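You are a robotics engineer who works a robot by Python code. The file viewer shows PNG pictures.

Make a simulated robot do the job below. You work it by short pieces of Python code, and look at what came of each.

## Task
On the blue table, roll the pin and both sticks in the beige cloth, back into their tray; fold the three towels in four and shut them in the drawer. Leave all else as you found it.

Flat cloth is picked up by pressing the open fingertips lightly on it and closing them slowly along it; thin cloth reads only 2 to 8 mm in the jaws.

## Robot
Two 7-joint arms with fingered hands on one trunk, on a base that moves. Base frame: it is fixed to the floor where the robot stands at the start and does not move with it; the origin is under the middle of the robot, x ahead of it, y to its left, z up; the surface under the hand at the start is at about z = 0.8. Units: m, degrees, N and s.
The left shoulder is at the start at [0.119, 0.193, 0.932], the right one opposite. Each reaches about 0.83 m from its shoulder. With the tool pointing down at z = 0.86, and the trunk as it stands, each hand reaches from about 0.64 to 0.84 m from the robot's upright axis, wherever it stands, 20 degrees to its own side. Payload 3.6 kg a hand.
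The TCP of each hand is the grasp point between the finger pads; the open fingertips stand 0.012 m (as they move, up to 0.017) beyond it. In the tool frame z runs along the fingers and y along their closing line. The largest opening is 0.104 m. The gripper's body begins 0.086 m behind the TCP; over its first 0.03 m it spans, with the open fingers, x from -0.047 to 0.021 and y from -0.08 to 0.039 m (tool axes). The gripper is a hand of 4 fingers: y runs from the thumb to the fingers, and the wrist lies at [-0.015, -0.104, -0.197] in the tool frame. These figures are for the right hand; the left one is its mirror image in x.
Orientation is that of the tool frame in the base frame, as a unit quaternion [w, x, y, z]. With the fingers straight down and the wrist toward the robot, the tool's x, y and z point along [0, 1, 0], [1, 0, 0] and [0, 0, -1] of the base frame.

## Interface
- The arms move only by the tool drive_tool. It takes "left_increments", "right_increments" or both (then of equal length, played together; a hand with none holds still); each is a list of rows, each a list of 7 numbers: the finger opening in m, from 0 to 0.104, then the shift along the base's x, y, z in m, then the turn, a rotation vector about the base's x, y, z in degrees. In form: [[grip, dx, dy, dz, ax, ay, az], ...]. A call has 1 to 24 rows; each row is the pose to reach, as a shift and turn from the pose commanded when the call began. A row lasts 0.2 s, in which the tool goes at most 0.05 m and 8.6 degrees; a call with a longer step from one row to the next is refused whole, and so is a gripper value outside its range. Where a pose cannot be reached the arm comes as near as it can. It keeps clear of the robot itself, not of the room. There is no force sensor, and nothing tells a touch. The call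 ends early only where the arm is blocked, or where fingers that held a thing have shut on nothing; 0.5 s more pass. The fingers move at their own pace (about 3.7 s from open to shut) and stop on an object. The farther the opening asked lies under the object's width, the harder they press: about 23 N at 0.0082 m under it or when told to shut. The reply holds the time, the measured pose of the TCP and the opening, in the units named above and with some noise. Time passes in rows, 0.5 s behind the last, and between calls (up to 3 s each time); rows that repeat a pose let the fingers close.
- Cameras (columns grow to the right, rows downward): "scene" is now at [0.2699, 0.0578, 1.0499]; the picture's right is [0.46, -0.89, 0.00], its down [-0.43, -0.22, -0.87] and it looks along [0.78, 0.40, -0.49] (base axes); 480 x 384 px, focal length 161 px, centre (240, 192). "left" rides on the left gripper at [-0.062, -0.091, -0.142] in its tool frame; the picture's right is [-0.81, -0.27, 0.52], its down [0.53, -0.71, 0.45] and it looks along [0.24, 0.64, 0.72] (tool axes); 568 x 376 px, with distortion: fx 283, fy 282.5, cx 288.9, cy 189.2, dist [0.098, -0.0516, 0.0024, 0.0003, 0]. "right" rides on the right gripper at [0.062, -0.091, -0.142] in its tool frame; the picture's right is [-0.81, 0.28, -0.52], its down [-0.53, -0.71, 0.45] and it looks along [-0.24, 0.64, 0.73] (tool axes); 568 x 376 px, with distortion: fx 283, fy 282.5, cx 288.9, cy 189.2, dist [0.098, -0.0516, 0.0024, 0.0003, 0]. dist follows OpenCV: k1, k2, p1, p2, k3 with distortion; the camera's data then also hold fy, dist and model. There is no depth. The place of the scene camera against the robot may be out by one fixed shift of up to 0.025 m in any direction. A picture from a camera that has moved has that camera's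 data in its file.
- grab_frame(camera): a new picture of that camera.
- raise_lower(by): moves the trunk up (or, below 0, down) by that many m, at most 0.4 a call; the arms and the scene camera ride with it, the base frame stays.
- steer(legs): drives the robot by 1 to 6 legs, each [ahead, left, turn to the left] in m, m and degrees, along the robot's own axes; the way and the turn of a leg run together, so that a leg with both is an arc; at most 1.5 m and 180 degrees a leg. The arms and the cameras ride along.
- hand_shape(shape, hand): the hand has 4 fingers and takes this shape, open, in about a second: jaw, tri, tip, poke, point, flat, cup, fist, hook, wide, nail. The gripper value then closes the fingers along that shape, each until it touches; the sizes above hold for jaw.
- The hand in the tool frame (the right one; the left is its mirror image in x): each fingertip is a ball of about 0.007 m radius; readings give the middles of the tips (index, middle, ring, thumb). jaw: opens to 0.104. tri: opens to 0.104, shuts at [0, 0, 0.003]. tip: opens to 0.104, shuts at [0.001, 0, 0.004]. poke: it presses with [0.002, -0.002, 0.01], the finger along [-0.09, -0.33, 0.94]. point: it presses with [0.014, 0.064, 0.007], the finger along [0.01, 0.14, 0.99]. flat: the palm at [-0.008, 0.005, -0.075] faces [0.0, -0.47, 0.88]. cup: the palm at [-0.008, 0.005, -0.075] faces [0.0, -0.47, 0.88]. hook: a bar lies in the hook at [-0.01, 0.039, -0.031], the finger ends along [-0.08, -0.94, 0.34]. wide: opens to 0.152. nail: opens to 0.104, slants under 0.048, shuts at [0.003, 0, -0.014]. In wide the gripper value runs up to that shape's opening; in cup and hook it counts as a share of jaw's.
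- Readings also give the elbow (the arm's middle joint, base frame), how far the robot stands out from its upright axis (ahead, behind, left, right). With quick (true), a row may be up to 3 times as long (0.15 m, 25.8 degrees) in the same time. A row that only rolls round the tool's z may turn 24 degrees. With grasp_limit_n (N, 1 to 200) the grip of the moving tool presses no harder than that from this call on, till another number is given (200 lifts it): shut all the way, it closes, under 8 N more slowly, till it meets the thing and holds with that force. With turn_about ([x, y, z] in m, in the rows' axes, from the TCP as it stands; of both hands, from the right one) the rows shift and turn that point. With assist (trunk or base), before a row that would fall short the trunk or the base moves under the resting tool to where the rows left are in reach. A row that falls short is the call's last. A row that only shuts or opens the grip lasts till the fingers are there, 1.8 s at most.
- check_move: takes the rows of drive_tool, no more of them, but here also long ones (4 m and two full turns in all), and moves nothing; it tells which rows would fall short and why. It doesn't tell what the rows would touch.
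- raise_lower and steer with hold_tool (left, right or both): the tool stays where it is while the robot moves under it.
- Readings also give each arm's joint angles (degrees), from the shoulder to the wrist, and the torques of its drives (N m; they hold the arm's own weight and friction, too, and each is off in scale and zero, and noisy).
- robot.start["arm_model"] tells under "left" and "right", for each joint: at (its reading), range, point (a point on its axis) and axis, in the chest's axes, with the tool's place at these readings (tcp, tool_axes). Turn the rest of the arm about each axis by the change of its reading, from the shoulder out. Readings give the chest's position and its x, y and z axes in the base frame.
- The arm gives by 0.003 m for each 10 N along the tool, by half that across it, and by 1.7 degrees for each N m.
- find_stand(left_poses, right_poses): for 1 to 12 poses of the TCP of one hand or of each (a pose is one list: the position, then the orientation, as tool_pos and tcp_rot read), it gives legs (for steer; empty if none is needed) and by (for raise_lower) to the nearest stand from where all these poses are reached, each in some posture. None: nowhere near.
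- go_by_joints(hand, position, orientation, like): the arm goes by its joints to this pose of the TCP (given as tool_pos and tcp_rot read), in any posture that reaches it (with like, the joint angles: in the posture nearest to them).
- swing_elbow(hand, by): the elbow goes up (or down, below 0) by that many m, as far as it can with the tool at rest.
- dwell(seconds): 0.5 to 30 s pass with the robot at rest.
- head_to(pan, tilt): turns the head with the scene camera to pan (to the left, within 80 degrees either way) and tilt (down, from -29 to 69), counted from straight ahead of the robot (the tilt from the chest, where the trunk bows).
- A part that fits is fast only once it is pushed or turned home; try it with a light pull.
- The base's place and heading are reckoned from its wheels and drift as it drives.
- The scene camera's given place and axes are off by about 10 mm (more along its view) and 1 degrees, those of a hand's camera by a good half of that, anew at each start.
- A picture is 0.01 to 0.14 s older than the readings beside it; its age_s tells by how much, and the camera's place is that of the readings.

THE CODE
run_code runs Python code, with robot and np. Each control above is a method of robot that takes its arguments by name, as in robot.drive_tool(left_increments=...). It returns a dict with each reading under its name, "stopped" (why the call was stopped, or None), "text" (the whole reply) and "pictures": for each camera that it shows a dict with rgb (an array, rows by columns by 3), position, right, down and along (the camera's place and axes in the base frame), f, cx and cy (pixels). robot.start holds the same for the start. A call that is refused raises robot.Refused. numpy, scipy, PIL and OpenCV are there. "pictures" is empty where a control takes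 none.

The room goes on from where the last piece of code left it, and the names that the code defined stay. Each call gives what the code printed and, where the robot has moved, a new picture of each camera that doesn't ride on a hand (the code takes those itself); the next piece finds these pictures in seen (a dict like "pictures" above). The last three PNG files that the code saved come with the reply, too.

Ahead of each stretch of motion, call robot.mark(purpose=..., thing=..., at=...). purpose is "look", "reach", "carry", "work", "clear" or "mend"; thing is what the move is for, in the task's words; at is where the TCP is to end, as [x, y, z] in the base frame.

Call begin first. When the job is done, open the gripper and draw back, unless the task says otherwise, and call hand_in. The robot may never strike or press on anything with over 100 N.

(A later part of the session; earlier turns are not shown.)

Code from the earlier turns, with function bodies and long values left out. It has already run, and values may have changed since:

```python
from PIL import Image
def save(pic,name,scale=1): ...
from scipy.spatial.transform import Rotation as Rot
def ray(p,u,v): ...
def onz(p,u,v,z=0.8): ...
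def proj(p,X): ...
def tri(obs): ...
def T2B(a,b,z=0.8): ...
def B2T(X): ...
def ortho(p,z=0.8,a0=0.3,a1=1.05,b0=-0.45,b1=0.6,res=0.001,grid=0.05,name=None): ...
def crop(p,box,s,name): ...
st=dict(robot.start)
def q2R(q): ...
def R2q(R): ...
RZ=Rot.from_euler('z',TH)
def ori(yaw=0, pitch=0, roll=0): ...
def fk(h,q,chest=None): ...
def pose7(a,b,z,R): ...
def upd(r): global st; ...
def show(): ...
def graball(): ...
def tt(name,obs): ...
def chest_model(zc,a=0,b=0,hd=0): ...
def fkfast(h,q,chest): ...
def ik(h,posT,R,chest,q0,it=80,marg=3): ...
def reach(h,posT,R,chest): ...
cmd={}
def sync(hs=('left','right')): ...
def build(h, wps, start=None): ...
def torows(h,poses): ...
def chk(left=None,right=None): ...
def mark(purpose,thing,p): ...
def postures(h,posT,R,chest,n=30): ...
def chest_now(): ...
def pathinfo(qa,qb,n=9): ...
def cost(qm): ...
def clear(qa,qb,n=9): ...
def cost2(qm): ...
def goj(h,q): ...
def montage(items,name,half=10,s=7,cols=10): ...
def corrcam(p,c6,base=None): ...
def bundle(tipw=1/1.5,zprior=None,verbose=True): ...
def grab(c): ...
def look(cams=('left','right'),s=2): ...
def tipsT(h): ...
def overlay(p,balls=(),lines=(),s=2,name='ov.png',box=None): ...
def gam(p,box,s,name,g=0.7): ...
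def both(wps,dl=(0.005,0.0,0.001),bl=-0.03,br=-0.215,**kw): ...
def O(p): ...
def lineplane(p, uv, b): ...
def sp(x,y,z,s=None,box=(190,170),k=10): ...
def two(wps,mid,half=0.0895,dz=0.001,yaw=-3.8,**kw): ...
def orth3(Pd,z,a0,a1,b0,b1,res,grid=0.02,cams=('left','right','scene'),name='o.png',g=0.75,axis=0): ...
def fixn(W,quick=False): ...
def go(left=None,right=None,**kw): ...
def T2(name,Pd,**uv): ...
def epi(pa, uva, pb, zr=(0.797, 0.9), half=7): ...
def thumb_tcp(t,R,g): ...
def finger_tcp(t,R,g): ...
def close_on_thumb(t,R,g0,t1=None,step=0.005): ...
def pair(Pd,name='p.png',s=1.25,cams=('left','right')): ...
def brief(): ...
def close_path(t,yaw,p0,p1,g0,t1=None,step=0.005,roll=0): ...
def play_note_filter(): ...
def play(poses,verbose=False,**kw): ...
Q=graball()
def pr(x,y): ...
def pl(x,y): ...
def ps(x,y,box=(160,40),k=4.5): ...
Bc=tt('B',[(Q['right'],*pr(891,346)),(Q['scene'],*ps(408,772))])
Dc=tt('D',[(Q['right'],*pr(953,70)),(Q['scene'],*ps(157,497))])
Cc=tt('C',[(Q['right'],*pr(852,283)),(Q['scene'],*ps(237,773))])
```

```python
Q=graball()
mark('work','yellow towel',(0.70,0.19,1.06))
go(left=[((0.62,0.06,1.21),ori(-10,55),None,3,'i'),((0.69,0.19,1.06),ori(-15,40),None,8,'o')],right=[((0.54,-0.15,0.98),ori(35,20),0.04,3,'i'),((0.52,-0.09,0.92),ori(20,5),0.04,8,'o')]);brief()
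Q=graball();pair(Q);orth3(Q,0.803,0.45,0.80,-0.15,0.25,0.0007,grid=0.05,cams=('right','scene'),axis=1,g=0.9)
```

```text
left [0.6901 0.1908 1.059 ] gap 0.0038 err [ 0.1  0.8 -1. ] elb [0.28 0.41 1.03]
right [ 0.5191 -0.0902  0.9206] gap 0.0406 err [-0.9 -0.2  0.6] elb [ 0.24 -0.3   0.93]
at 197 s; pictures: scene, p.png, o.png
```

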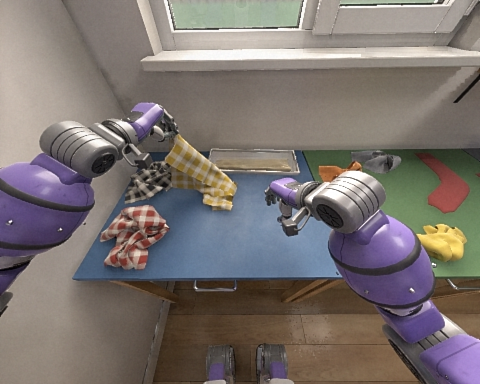

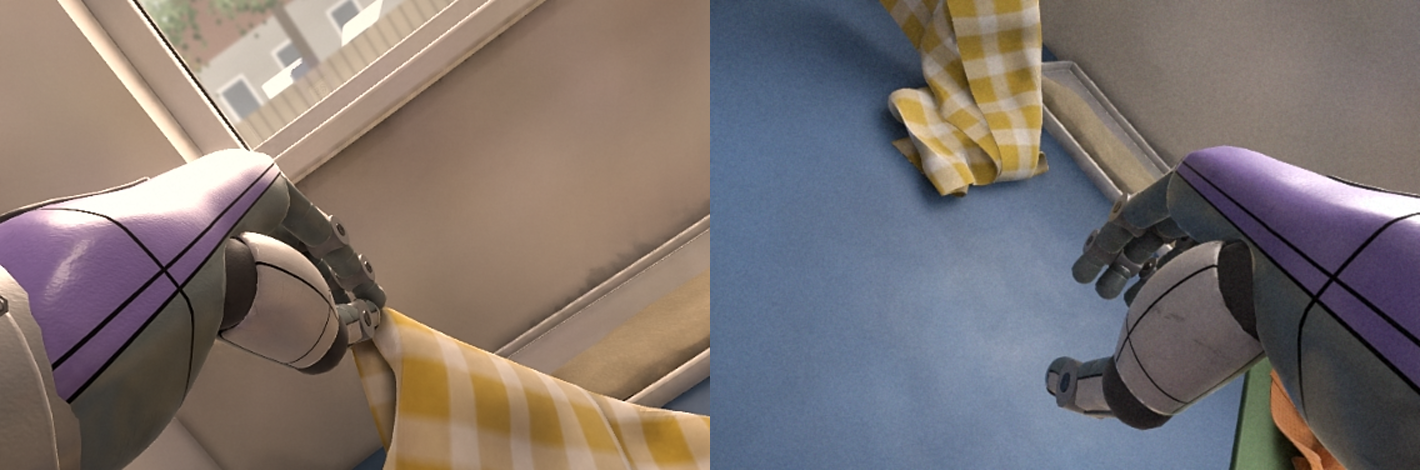

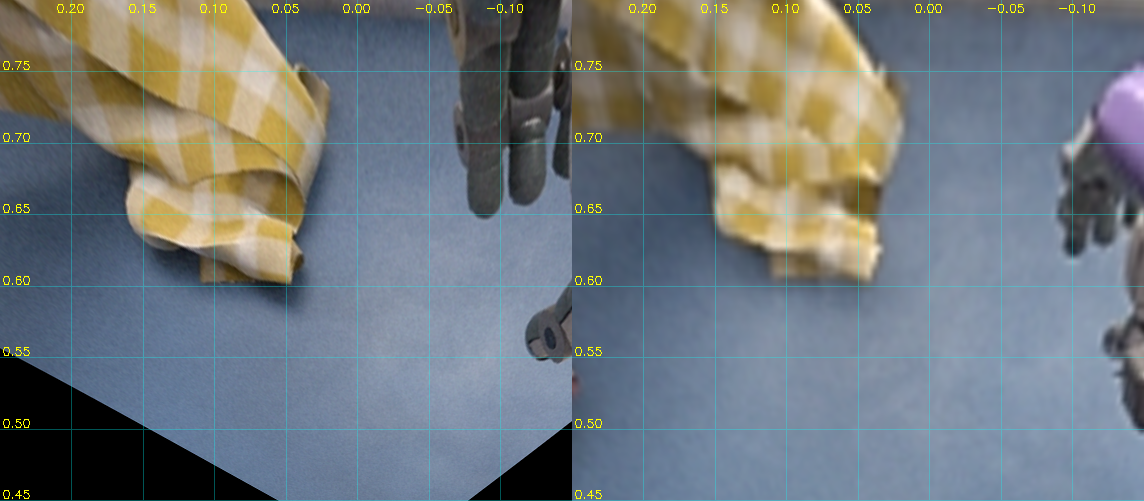

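```python
print(st['stands out'])
mark('mend','yellow towel',(0.63,0.03,1.335))
go(left=[((0.66,0.10,1.20),ori(-5,52),None,5,'i'),((0.64,0.04,1.335),ori(5,62),None,8,'o')],right=[((0.52,-0.13,0.93),ori(35,15),0.07,5,'i'),((0.52,-0.17,0.95),ori(50,35),0.07,8,'o')]);brief()
upd(robot.dwell(seconds=2))
Q=graball();Q2=graball()
Image.fromarray(np.hstack([gam(Q['right'],(60,0,360,300),2.5,None,g=0.75),gam(Q['scene'],(180,20,290,220),3.75,None,g=0.9)])).save('z.png')
print(np.abs(np.asarray(Q['right']['rgb']).astype(int)-np.asarray(Q2['right']['rgb']).astype(int))[:300,60:360].mean())
```

```text
[0.62, 0.26, 0.49, 0.36]
left [0.64   0.0394 1.3347] gap 0.0038 err [ 0.  -0.6 -0.3] elb [0.45 0.21 1.11]
right [ 0.5192 -0.1702  0.9506] gap 0.0678 err [-0.8 -0.2  0.6] elb [ 0.13 -0.42  1.  ]
5.836429629629629
at 203 s; pictures: scene, z.png
```

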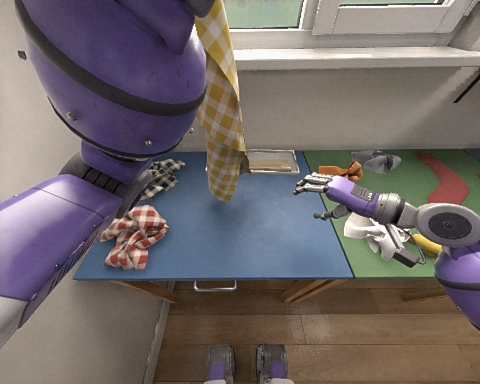

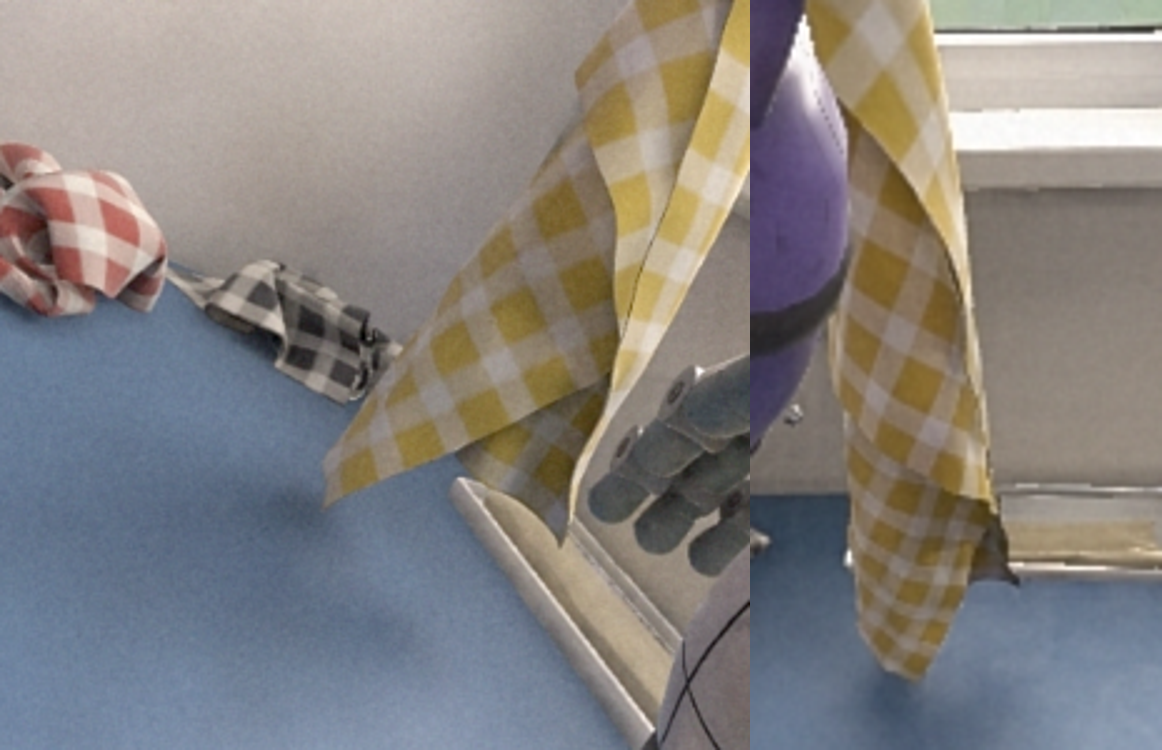

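```python
Q3=graball()
def zr(x,y): return (60+x/2.5,y/2.5)
def zs(x,y): return (180+(x-750)/3.75,20+y/3.75)
Bc=tt('B',[(Q['right'],*zr(563,546)),(Q['scene'],*zs(1019,584))])
Cc=tt('C',[(Q['right'],*zr(327,506)),(Q['scene'],*zs(921,680))])
print(np.linalg.norm(Bc-cmd['left'][0]),np.linalg.norm(Cc-cmd['left'][0]))
Image.fromarray(np.hstack([gam(q['right'],(220,120,330,240),4,None,g=0.7) for q in (Q,Q2,Q3)])).save('z.png')
Image.fromarray(np.hstack([gam(q['scene'],(215,120,265,190),7,None,g=0.7) for q in (Q,Q2,Q3)])).save('z2.png')
```

```text
B [ 0.6895 -0.0395  0.8933] [0.0012 0.0012]
C [0.6208 0.0572 0.8323] [0.0009 0.0009]
0.45150661545470744 0.5033268755732162
at 205 s; pictures: z.png, z2.png
```

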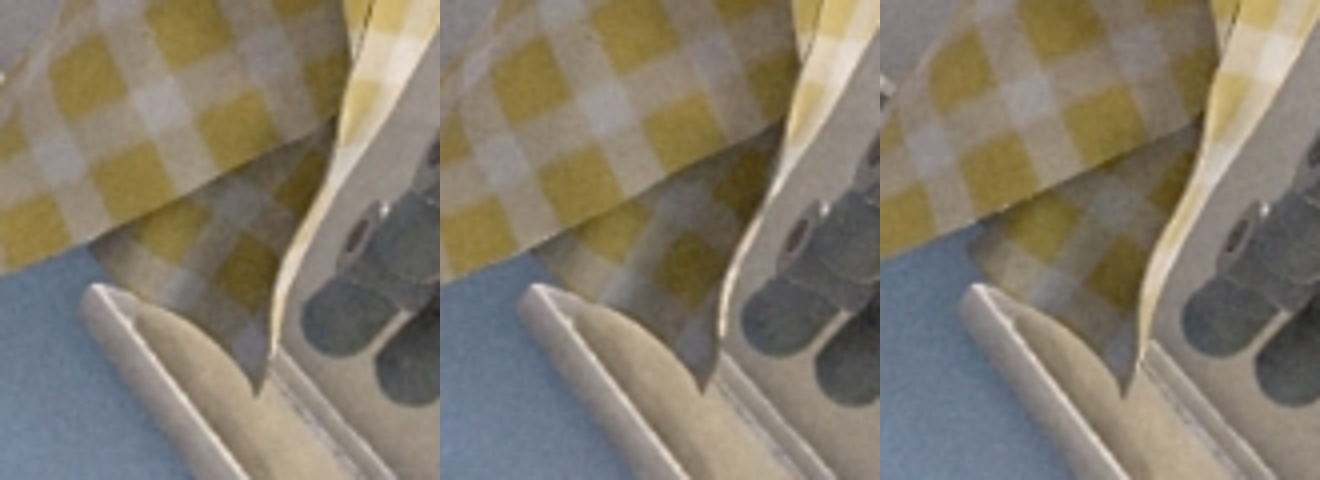

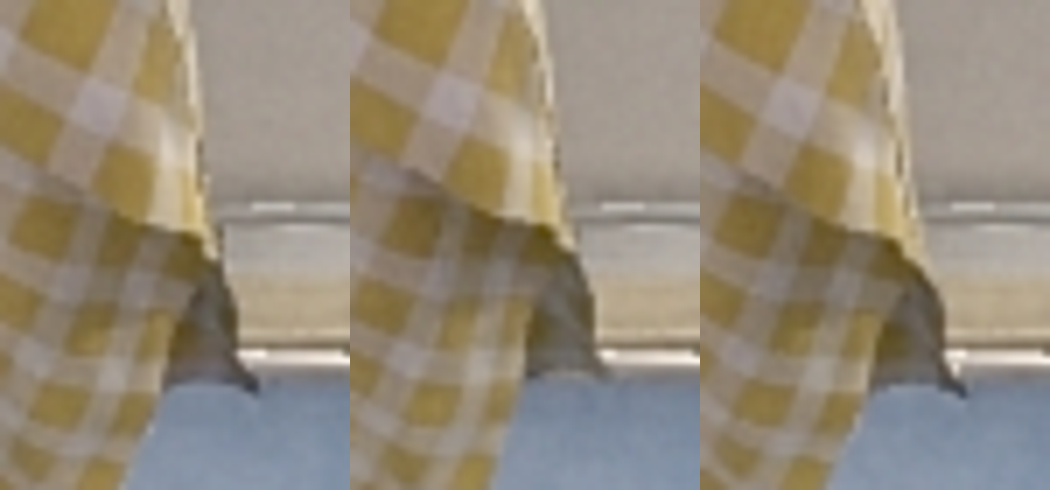

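```python
def shake(h,psi,down=20,tilt=0):
    ps_,d=np.radians(psi),np.radians(down)
    z=np.array([np.cos(d)*np.cos(ps_),np.cos(d)*np.sin(ps_),-np.sin(d)])
    y=np.array([np.sin(ps_),-np.cos(ps_),0.])*(1 if h=='right' else -1)
    return RZ*Rot.from_matrix(np.c_[np.cross(y,z),y,z])*Rot.from_euler('z',tilt,degrees=True)
def axT(R): return B2T(R.as_matrix().T)   # rows: tool x,y,z in table axes
RB=shake('right',72,22); G=np.array([0.688,-0.020,0.914]); zt=axT(RB)[2]
mark('reach','yellow towel',G)
go(right=[(G-0.065*zt,RB,0.05,8,'io')]);brief()
Q=graball()
def landing(p,h,Gt,R,g,name,s=2.2,box=None):
    ax=axT(R); sx=1 if h=='right' else -1
    tips=[Gt+np.array(t)@ax for t in ([0.006*sx,g/2+.007,.004],[-0.011*sx,g/2+.007,.004],[0,-g/2-.007,.003])]
    overlay(p,[(t,0.007,(0,255,0)) for t in tips]+[(Gt,0.003,(255,0,0))],s=s,name=name,box=box)
landing(Q['right'],'right',G,RB,0.05,'ov.png',s=2,box=(60,60,420,376));landing(Q['scene'],'right',G,RB,0.05,'ov2.png',s=7,box=(200,120,310,220))
```

```text
left [0.6401 0.0399 1.3346] gap 0.0038 err [ 0.1 -0.1 -0.4] elb [0.45 0.21 1.11]
right [ 0.6686 -0.0765  0.9384] gap 0.0493 err [-0.8  0.8  0.1] elb [ 0.24 -0.26  0.92]
at 208 s; pictures: scene, ov.png, ov2.png
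```

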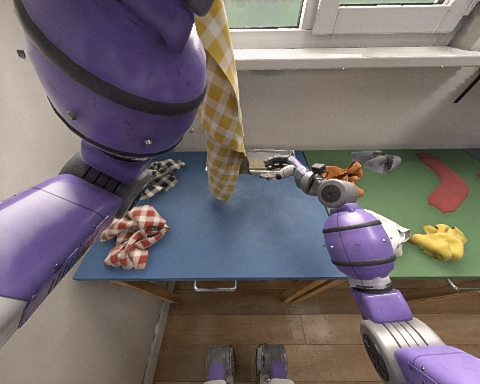

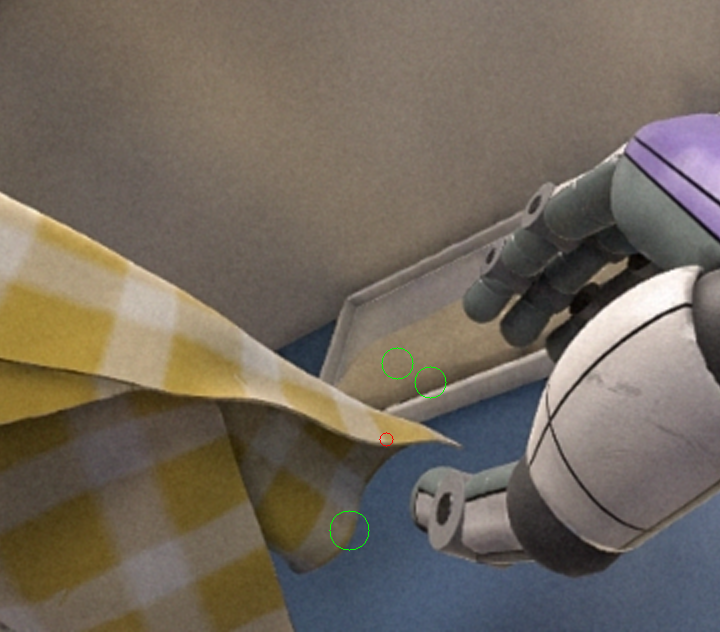

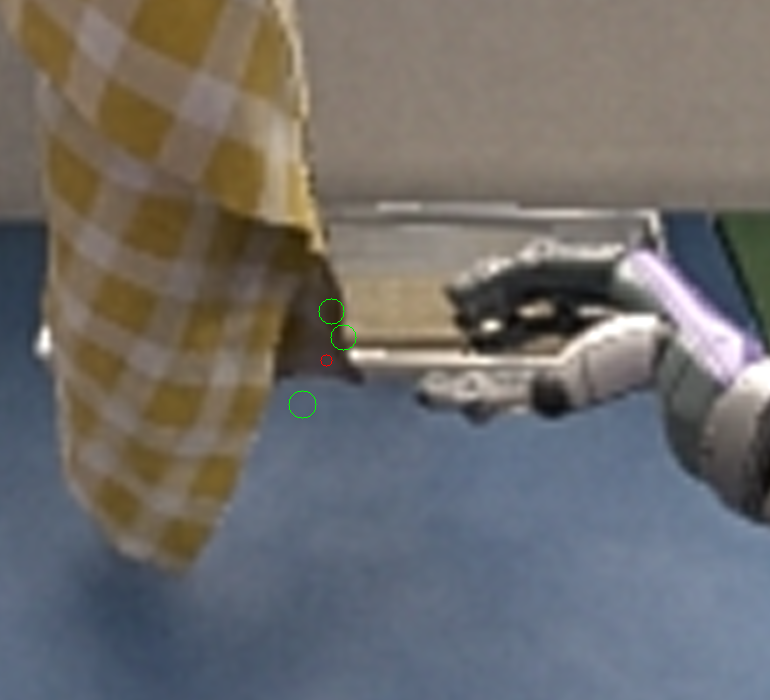

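```python
Bc=tt('B',[(Q['right'],60+461/2,60+446/2),(Q['scene'],200+362/7,120+382/7)])
G=Bc+np.array([0.001,0.022,0.022]);print(G)
go(right=[(G,RB,0.04,4,'o'),(None,None,0.0,1),(None,None,0.0,1)],grasp_limit_n=14);brief();print(st['right_fingertips'])
Q=graball();Image.fromarray(np.hstack([gam(Q['right'],(150,130,400,340),3,None,g=0.75),gam(Q['scene'],(200,120,290,210),7,None,g=0.9)])).save('z.png')
```

```text
B [ 0.691  -0.0392  0.8938] [0.0015 0.0015]
[ 0.692  -0.0172  0.9158]
left [0.6401 0.0397 1.3344] gap 0.0038 err [ 0.1 -0.3 -0.6] elb [0.45 0.21 1.11]
right [ 0.6909 -0.017   0.9162] gap 0.0 err [-1.2  0.2  0.4] elb [ 0.26 -0.25  0.92]
[[0.0052, 0.004, 0.0033], [-0.01, 0.0015, 0.0051], [-0.0276, 0.0003, 0.0008], [0.0007, -0.008, 0.0045]]
at 212 s; pictures: scene, z.png
```

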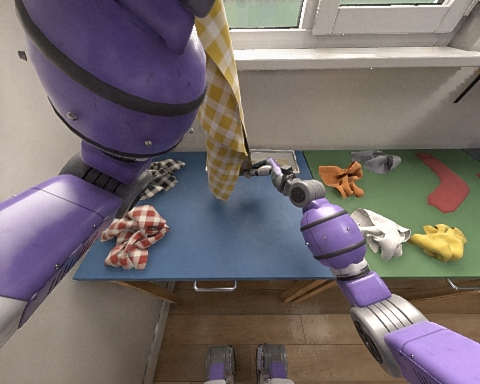

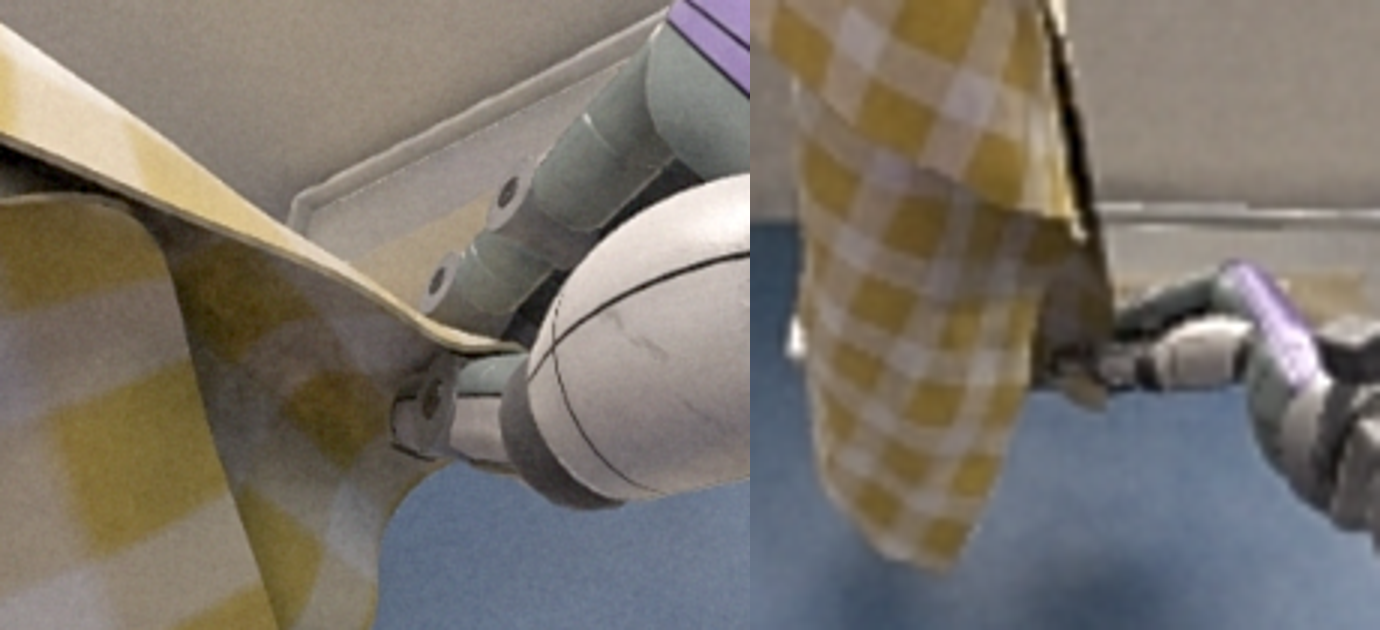

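```python
import inspect
show()
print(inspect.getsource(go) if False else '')
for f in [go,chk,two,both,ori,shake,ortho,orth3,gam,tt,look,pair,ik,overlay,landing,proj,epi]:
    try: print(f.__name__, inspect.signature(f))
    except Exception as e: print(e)
Q=graball()
print(Q.keys())
pair(Q)
from PIL import Image
Image.fromarray(Q['scene']['rgb']).resize((960,768),Image.LANCZOS).save('s.png')
```

```text
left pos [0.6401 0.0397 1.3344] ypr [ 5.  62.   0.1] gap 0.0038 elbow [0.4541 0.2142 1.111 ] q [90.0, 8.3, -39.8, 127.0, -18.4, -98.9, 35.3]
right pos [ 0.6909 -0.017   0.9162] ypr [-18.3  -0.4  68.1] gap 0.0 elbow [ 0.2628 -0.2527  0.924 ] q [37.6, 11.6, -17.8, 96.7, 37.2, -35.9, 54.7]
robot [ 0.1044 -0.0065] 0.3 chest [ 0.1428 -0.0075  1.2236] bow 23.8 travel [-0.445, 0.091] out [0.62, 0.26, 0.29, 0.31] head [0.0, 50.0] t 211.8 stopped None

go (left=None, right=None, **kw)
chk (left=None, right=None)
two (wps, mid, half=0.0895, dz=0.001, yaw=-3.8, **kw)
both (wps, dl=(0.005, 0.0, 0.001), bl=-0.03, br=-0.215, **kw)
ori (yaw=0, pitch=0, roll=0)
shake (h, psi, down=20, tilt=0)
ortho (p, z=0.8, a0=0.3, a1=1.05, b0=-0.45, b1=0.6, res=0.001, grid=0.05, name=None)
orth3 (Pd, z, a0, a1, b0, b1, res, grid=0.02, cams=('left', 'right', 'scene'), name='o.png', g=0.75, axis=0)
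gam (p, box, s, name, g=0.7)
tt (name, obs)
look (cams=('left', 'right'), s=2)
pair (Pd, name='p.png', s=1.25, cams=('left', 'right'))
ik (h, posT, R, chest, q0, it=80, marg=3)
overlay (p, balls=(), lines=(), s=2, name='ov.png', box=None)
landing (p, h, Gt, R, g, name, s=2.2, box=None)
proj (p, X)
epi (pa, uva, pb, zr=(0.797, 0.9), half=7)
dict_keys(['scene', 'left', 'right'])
at 213 s; pictures: p.png, s.png
```

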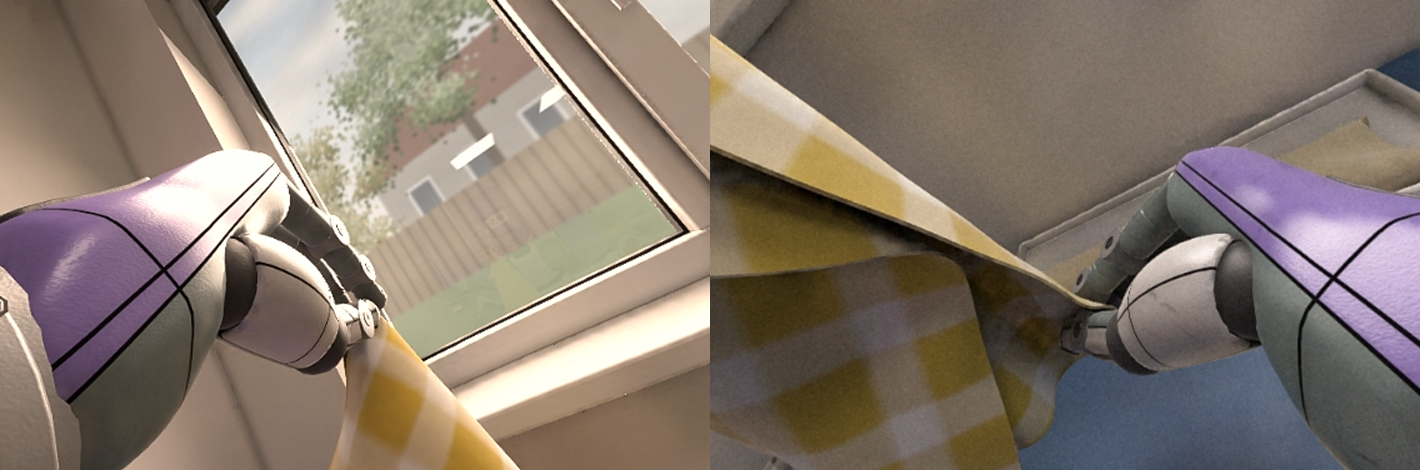

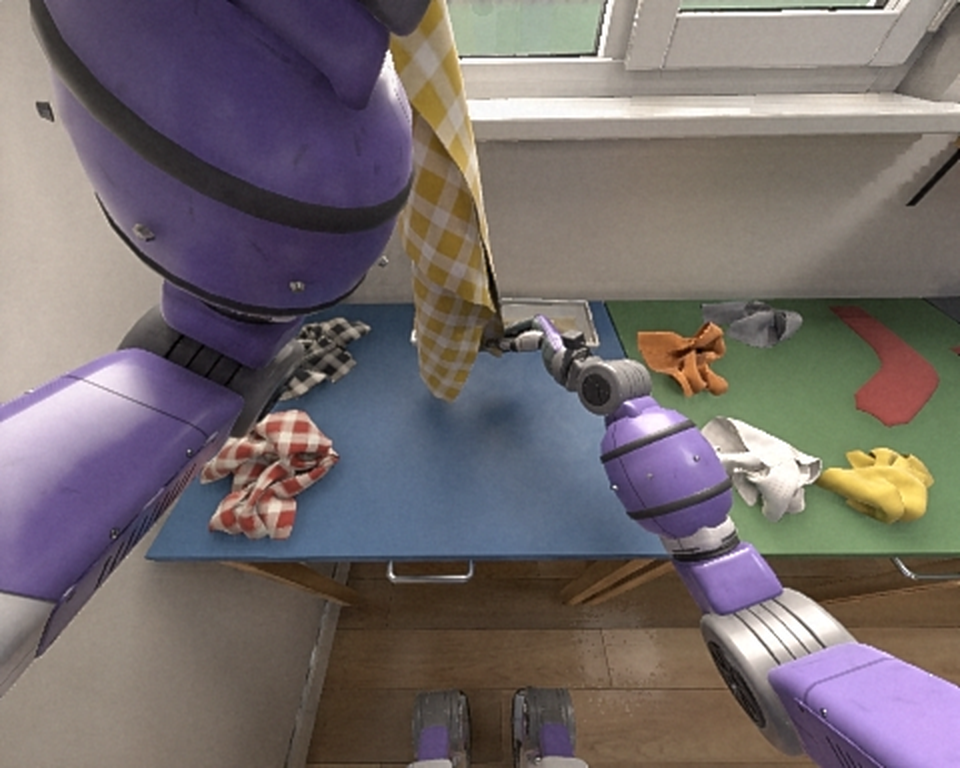

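```python
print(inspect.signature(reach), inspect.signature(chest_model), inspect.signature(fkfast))
print(axT(cmd['right'][1])); print(axT(cmd['left'][1]))
ch=chest_now(); print(ch)
qL=np.array(st['left']['joints']) if 'left' in st and isinstance(st['left'],dict) and 'joints' in st['left'] else None
print([k for k in st.keys()])
r=ik('left',(0.6,0.15,1.1),ori(0,35),ch,np.array([90.0, 8.3, -39.8, 127.0, -18.4, -98.9, 35.3]))
print(r)
print(reach('left',(0.6,0.15,1.1),ori(0,35),ch) if True else '')
```

```text
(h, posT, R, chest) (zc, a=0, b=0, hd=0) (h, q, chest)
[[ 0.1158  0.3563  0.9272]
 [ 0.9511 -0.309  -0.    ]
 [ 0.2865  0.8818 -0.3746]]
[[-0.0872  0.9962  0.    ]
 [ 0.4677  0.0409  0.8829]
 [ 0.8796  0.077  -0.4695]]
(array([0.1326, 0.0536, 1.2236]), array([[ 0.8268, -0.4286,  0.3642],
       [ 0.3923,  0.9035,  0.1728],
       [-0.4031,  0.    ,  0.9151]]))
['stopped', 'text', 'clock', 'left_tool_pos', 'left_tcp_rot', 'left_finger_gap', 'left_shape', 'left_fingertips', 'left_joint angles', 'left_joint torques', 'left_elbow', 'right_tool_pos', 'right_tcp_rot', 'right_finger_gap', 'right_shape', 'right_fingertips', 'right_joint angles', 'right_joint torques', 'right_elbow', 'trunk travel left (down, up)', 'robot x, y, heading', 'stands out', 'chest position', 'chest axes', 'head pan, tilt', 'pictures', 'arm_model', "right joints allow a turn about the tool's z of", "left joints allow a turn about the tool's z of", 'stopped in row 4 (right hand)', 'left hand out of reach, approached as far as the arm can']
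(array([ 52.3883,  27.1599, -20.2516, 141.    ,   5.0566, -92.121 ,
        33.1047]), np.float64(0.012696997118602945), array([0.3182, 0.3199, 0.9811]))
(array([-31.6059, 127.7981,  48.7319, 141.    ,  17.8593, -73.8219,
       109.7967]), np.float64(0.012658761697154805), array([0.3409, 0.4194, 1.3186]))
at 213 s; pictures: none, as the robot has not moved
```

```python
qL=np.array(st['left_joint angles']);qR=np.array(st['right_joint angles'])
print(chest_model(1.2236,0.104,-0.006))
def tryseq(h,seq,zc,a,b,q0):
    ch=chest_model(zc,a,b); q=q0.copy(); out=[]
    for p,R in seq:
        q,e,el=ik(h,p,R,ch,q)
        out.append('%.3f q4=%3.0f q6=%4.0f elb b=%.2f'%(e,q[3],q[5],el[1]))
    return out
for zc in (1.15,1.2236,1.30):
  for a in (0.0,-0.06,-0.12):
    seq=[((0.52,0.175,1.10),ori(0,45)),((0.46,0.175,1.06),ori(0,45)),((0.66,0.175,0.93),ori(0,45)),((0.50,0.175,0.835),ori(0,45))]
    print(zc,a,tryseq('left',seq,zc,a,-0.035,qL))
```

```text
(array([0.13  , 0.054 , 1.2236]), array([[ 0.8158, -0.4226,  0.3948],
       [ 0.3804,  0.9063,  0.1841],
       [-0.4356,  0.    ,  0.9001]]))
1.15 0.0 ['0.019 q4=141 q6= -87 elb b=0.31', '0.075 q4=141 q6= -92 elb b=0.19', '0.000 q4=108 q6= -45 elb b=0.14', '0.000 q4=127 q6= -29 elb b=0.14']
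1.15 -0.06 ['0.000 q4=133 q6= -78 elb b=0.33', '0.020 q4=141 q6= -76 elb b=0.33', '0.000 q4= 93 q6= -37 elb b=0.26', '0.000 q4=117 q6= -30 elb b=0.26']
1.15 -0.12 ['0.000 q4=119 q6= -70 elb b=0.32', '0.000 q4=133 q6= -71 elb b=0.34', '0.000 q4= 74 q6= -30 elb b=0.26', '0.000 q4=105 q6= -30 elb b=0.28']
1.2236 0.0 ['0.000 q4=140 q6= -68 elb b=0.37', '0.041 q4=141 q6= -52 elb b=0.35', '0.000 q4= 95 q6= -30 elb b=0.27', '0.000 q4=110 q6= -15 elb b=0.24']
1.2236 -0.06 ['0.000 q4=128 q6= -63 elb b=0.35', '0.000 q4=138 q6= -61 elb b=0.37', '0.000 q4= 78 q6= -25 elb b=0.27', '0.000 q4=100 q6= -18 elb b=0.25']
1.2236 -0.12 ['0.000 q4=114 q6= -57 elb b=0.33', '0.000 q4=126 q6= -57 elb b=0.35', '0.000 q4= 56 q6= -15 elb b=0.23', '0.000 q4= 88 q6= -15 elb b=0.24']
1.3 0.0 ['0.000 q4=131 q6= -55 elb b=0.38', '0.000 q4=138 q6= -51 elb b=0.38', '0.000 q4= 76 q6= -18 elb b=0.26', '0.000 q4= 90 q6=   9 elb b=0.15']
1.3 -0.06 ['0.000 q4=119 q6= -50 elb b=0.36', '0.000 q4=127 q6= -49 elb b=0.37', '0.000 q4= 55 q6=  -7 elb b=0.21', '0.000 q4= 78 q6=   5 elb b=0.17']
1.3 -0.12 ['0.000 q4=105 q6= -45 elb b=0.33', '0.000 q4=115 q6= -45 elb b=0.35', '0.013 q4= 16 q6=  18 elb b=0.18', '0.000 q4= 63 q6=  25 elb b=0.09']
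at 213 s; pictures: none, as the robot has not moved
```

```python
mark('work','yellow towel',(0.51,-0.24,1.11))
upd(robot.steer(legs=[[-0.165,-0.028,0]])); sync(('left','right')); cmd['left'][2]=0; cmd['right'][2]=0
show()
L=[((0.49,0.06,1.30),ori(3,56),0,4,'i'),((0.51,0.165,1.12),ori(0,45),0,7,'o')]
Rr=[((0.52,-0.17,1.02),ori(-10,20,40),0,4,'i'),((0.51,-0.235,1.12),ori(0,45),0,7,'o')]
print(chk(left=L,right=Rr))
```

```text
left pos [0.4771 0.0107 1.3348] ypr [ 5.2 62.   0.1] gap 0.0038 elbow [0.2911 0.1842 1.111 ] q [90.0, 8.3, -39.8, 127.0, -18.4, -98.9, 35.3]
right pos [ 0.5285 -0.0457  0.9164] ypr [-18.1  -0.2  68.1] gap 0.0 elbow [ 0.1012 -0.2822  0.924 ] q [37.6, 11.6, -17.8, 96.5, 37.3, -35.8, 54.7]
robot [-0.0611 -0.0366] 0.7 chest [-0.0201 -0.0374  1.2236] bow 23.7 travel [-0.445, 0.091] out [0.62, 0.26, 0.29, 0.31] head [0.0, 50.0] t 215.0 stopped None
every row is in reach
left fingertips at the last pose, as now bent (base frame): [[0.402, 0.363, 1.122], [0.395, 0.378, 1.122], [0.384, 0.391, 1.122], [0.393, 0.365, 1.12]]
right fingertips at the last pose, as now bent (base frame): [[0.565, 0.01, 1.12], [0.57, -0.005, 1.117], [0.574, -0.021, 1.119], [0.559, 0.002, 1.111]]
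{'stopped': None, 'text': 'every row is in reach\nleft fingertips at the last pose, as now bent (base frame): [[0.402, 0.363, 1.122], [0.395, 0.378, 1.122], [0.384, 0.391, 1.122], [0.393, 0.365, 1.12]]\nright fingertips at the last pose, as now bent (base frame): [[0.565, 0.01, 1.12], [0.57, -0.005, 1.117], [0.574, -0.021, 1.119], [0.559, 0.002, 1.111]]', 'every row is in reach': '', 'left fingertips at the last pose, as now bent (base frame)': [[0.402, 0.363, 1.122], [0.395, 0.378, 1.122], [0.384, 0.391, 1.122], [0.393, 0.365, 1.12]], 'right fingertips at the last pose, as now bent (base frame)': [[0.565, 0.01, 1.12], [0.57, -0.005, 1.117], [0.574, -0.021, 1.119], [0.559, 0.002, 1.111]], 'pictures': {}}
at 215 s; pictures: scene
```

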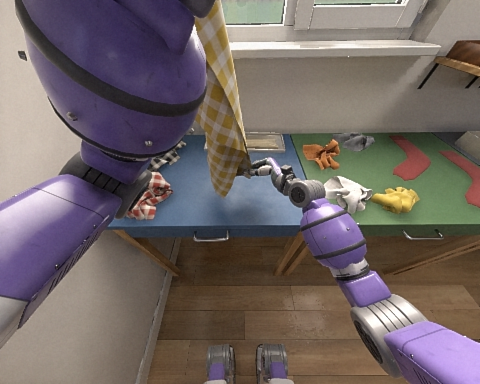

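```python
go(left=L,right=Rr)
Q=graball(); pair(Q); gam(Q['scene'],(80,20,400,276),3.5,'s.png',0.85)
```

```text
at 222 s; pictures: scene, p.png, s.png
```

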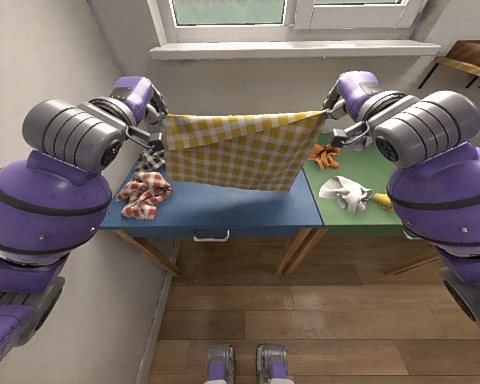

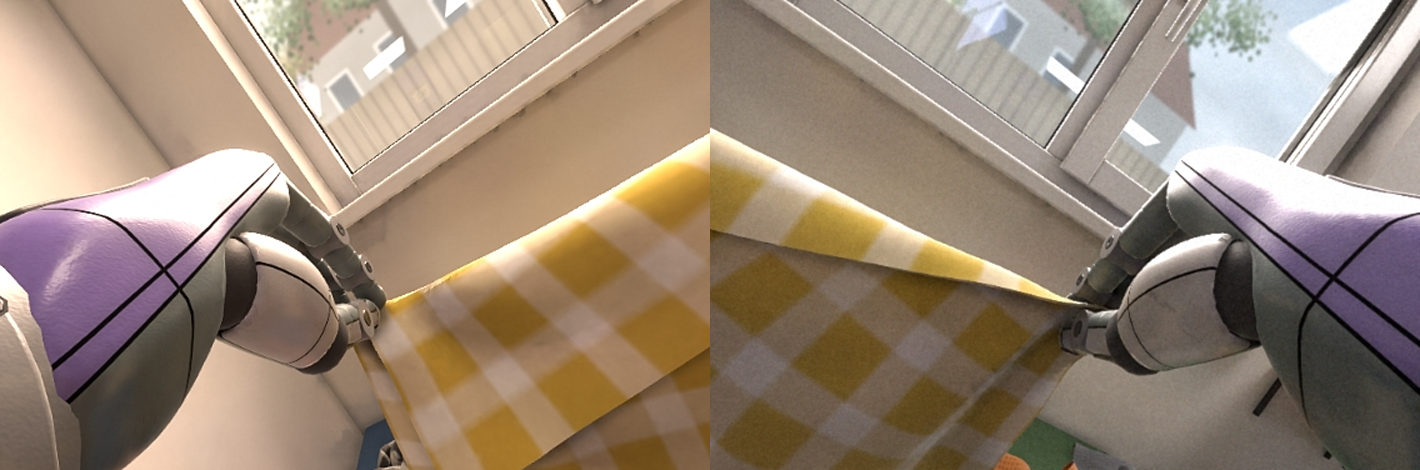

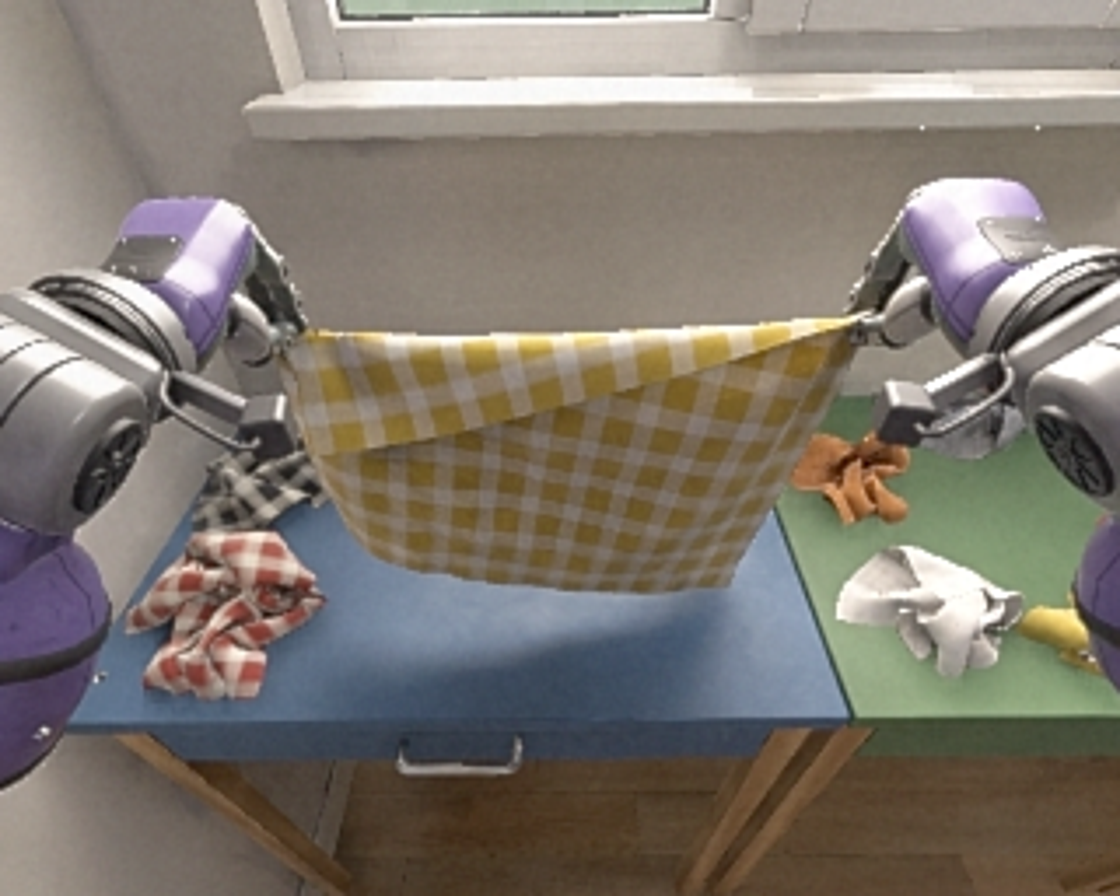

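```python
brief()
gam(Q['left'],(200,150,568,376),3.5,'l.png',0.7)
gam(Q['right'],(0,90,368,376),3.5,'r.png',0.6)
gam(Q['scene'],(135,95,255,205),9,'s.png',0.85)
```

```text
left [0.5098 0.1652 1.1198] gap 0.0038 err [-0.2  0.2 -0.2] elb [0.14 0.33 1.  ]
right [ 0.5096 -0.2351  1.1203] gap 0.0 err [-0.4 -0.1  0.3] elb [ 0.14 -0.41  1.  ]
at 222 s; pictures: l.png, r.png, s.png
```

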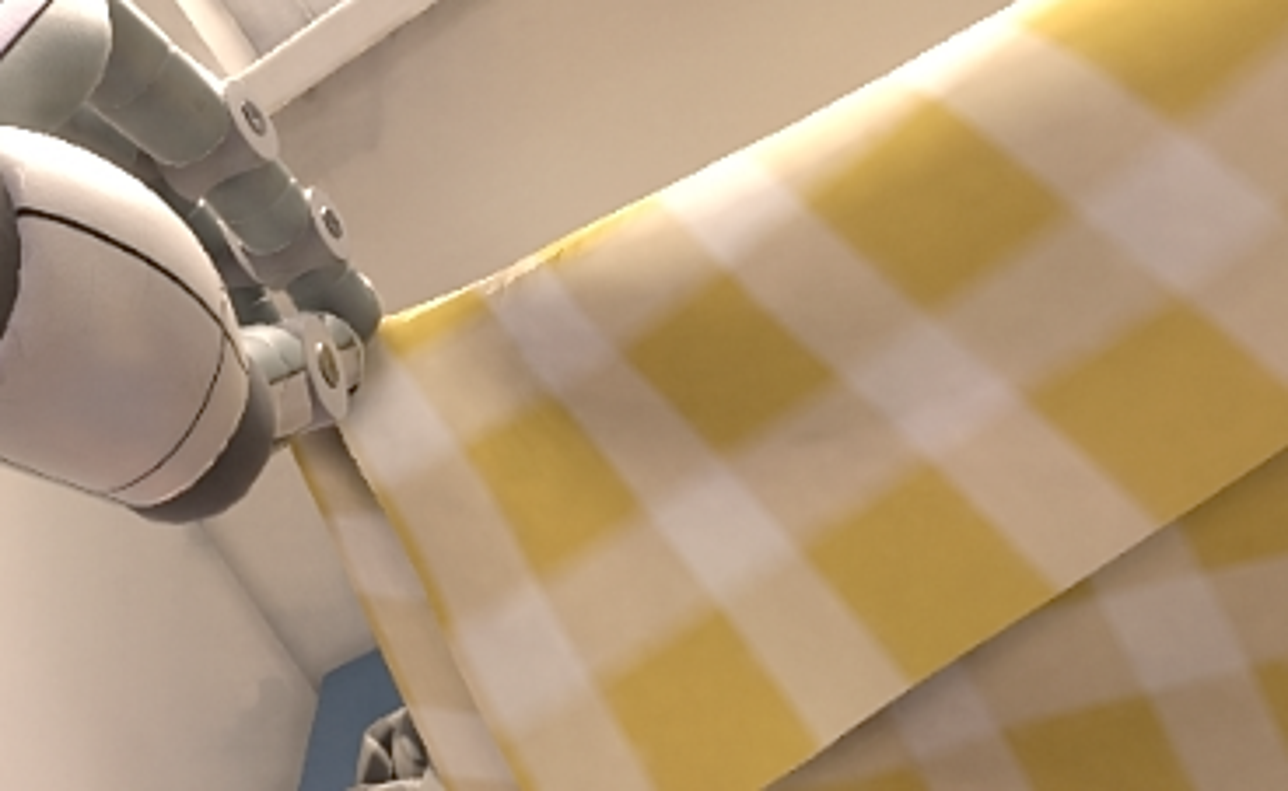

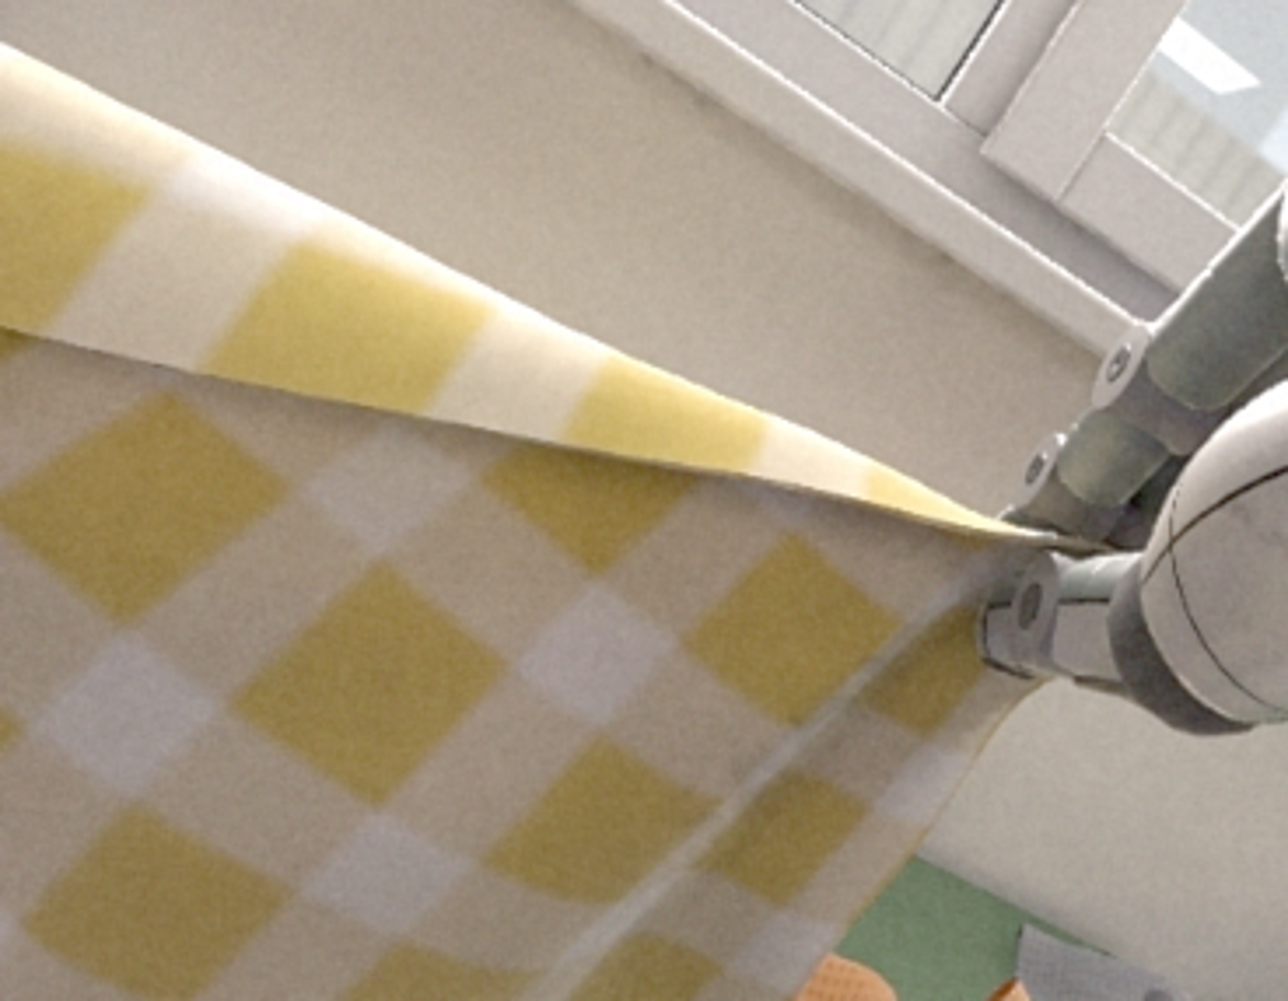

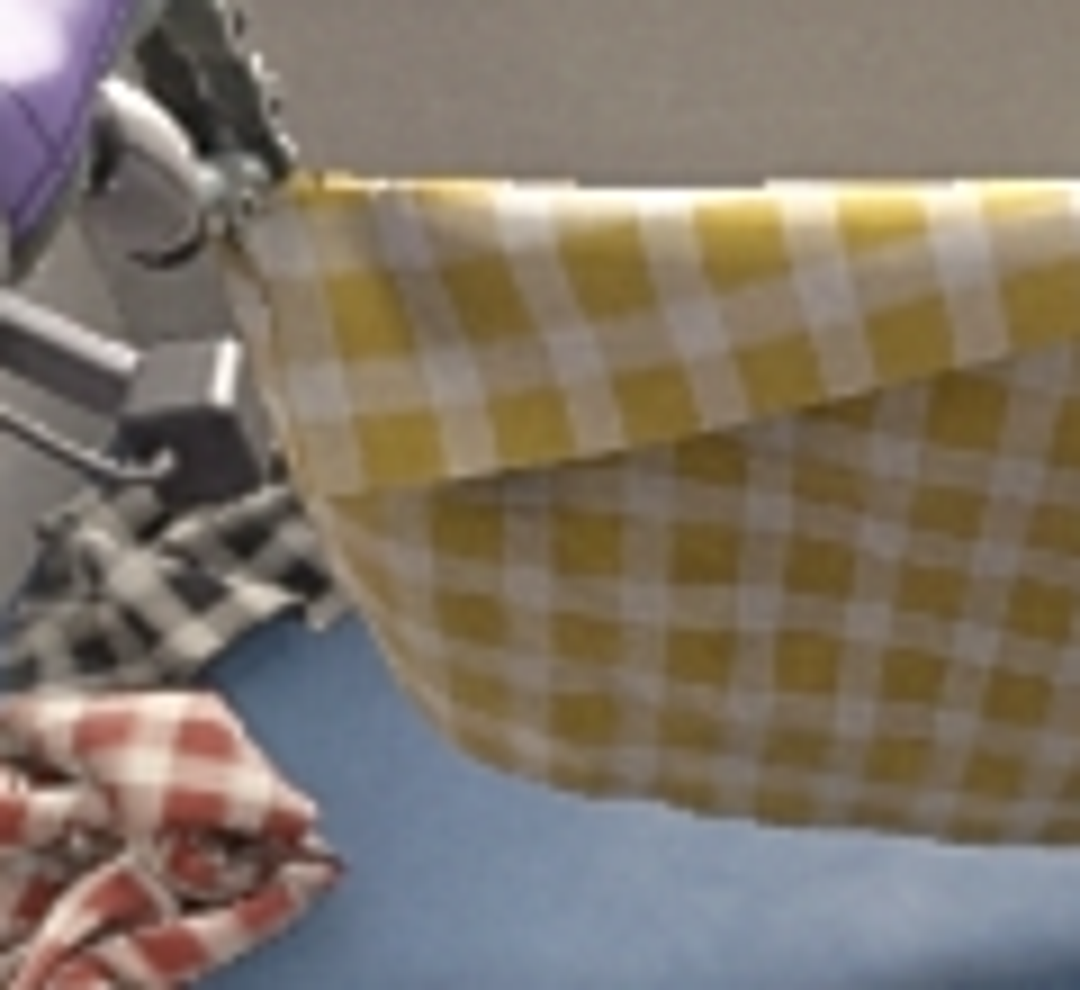

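```python
def ona(p,u,v,a):
    # intersect pixel ray with table-frame plane a=const
    X0=B2T(onz(p,u,v,0.3)); X1=B2T(onz(p,u,v,0.9))
    t=(a-X0[0])/(X1[0]-X0[0]); return X0+t*(X1-X0)
S=Q['scene']
f=lambda x,y:(80+x/3.5,20+y/3.5)
for n,(x,y) in dict(Lp=(303,335),Rp=(858,318),A=(322,455),C=(730,585),D=(385,565),mid=(560,592)).items():
    print(n,np.round(ona(S,*f(x,y),0.515),3))
L=[((0.53,0.10,1.03),ori(4,25,-35),0,5,'i'),((0.57,-0.01,0.955),shake('left',72,22),0,5,'o')]
Rr=[((0.53,-0.17,1.28),ori(0,55),0,5,'i'),((0.55,-0.09,1.335),ori(0,62),0,5,'o')]
print(axT(shake('left',72,22)),axT(ori(4,25,-35)))
print(chk(left=L,right=Rr)['text'])
```

```text
Lp [0.515 0.153 1.116]
Rp [ 0.515 -0.239  1.119]
A [0.515 0.174 1.016]
C [ 0.515 -0.209  0.84 ]
D [0.515 0.154 0.881]
mid [ 0.515 -0.025  0.834]
[[-0.1158 -0.3563 -0.9272]
 [-0.9511  0.309   0.    ]
 [ 0.2865  0.8818 -0.3746]] [[-0.0571  0.8172 -0.5736]
 [ 0.8872  0.305   0.3462]
 [ 0.4579 -0.4891 -0.7424]]
left hand would fall short: row 9, 10 (row 9: joint 2, 6, 7 at its end (1 is at the shoulder); short by 0.026 m and 26.0 degrees; no clear posture reaches the last pose from here; it does with the base 0.212 m ahead and -0.212 to the left; with assist the robot looks for a place from which the rows are in reach)
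left fingertips at the last pose, as now bent (base frame): [[0.514, 0.237, 0.96], [0.515, 0.23, 0.943], [0.52, 0.222, 0.93], [0.521, 0.232, 0.955]]
right fingertips at the last pose, as now bent (base frame): [[0.54, 0.158, 1.336], [0.546, 0.144, 1.333], [0.549, 0.127, 1.334], [0.537, 0.151, 1.326]]
left hand would fall short: row 9, 10 (row 9: joint 2, 6, 7 at its end (1 is at the shoulder); short by 0.026 m and 26.0 degrees; no clear posture reaches the last pose from here; it does with the base 0.212 m ahead and -0.212 to the left; with assist the robot looks for a place from which the rows are in reach)
left fingertips at the last pose, as now bent (base frame): [[0.514, 0.237, 0.96], [0.515, 0.23, 0.943], [0.52, 0.222, 0.93], [0.521, 0.232, 0.955]]
right fingertips at the last pose, as now bent (base frame): [[0.54, 0.158, 1.336], [0.546, 0.144, 1.333], [0.549, 0.127, 1.334], [0.537, 0.151, 1.326]]
at 224 s; pictures: scene
```

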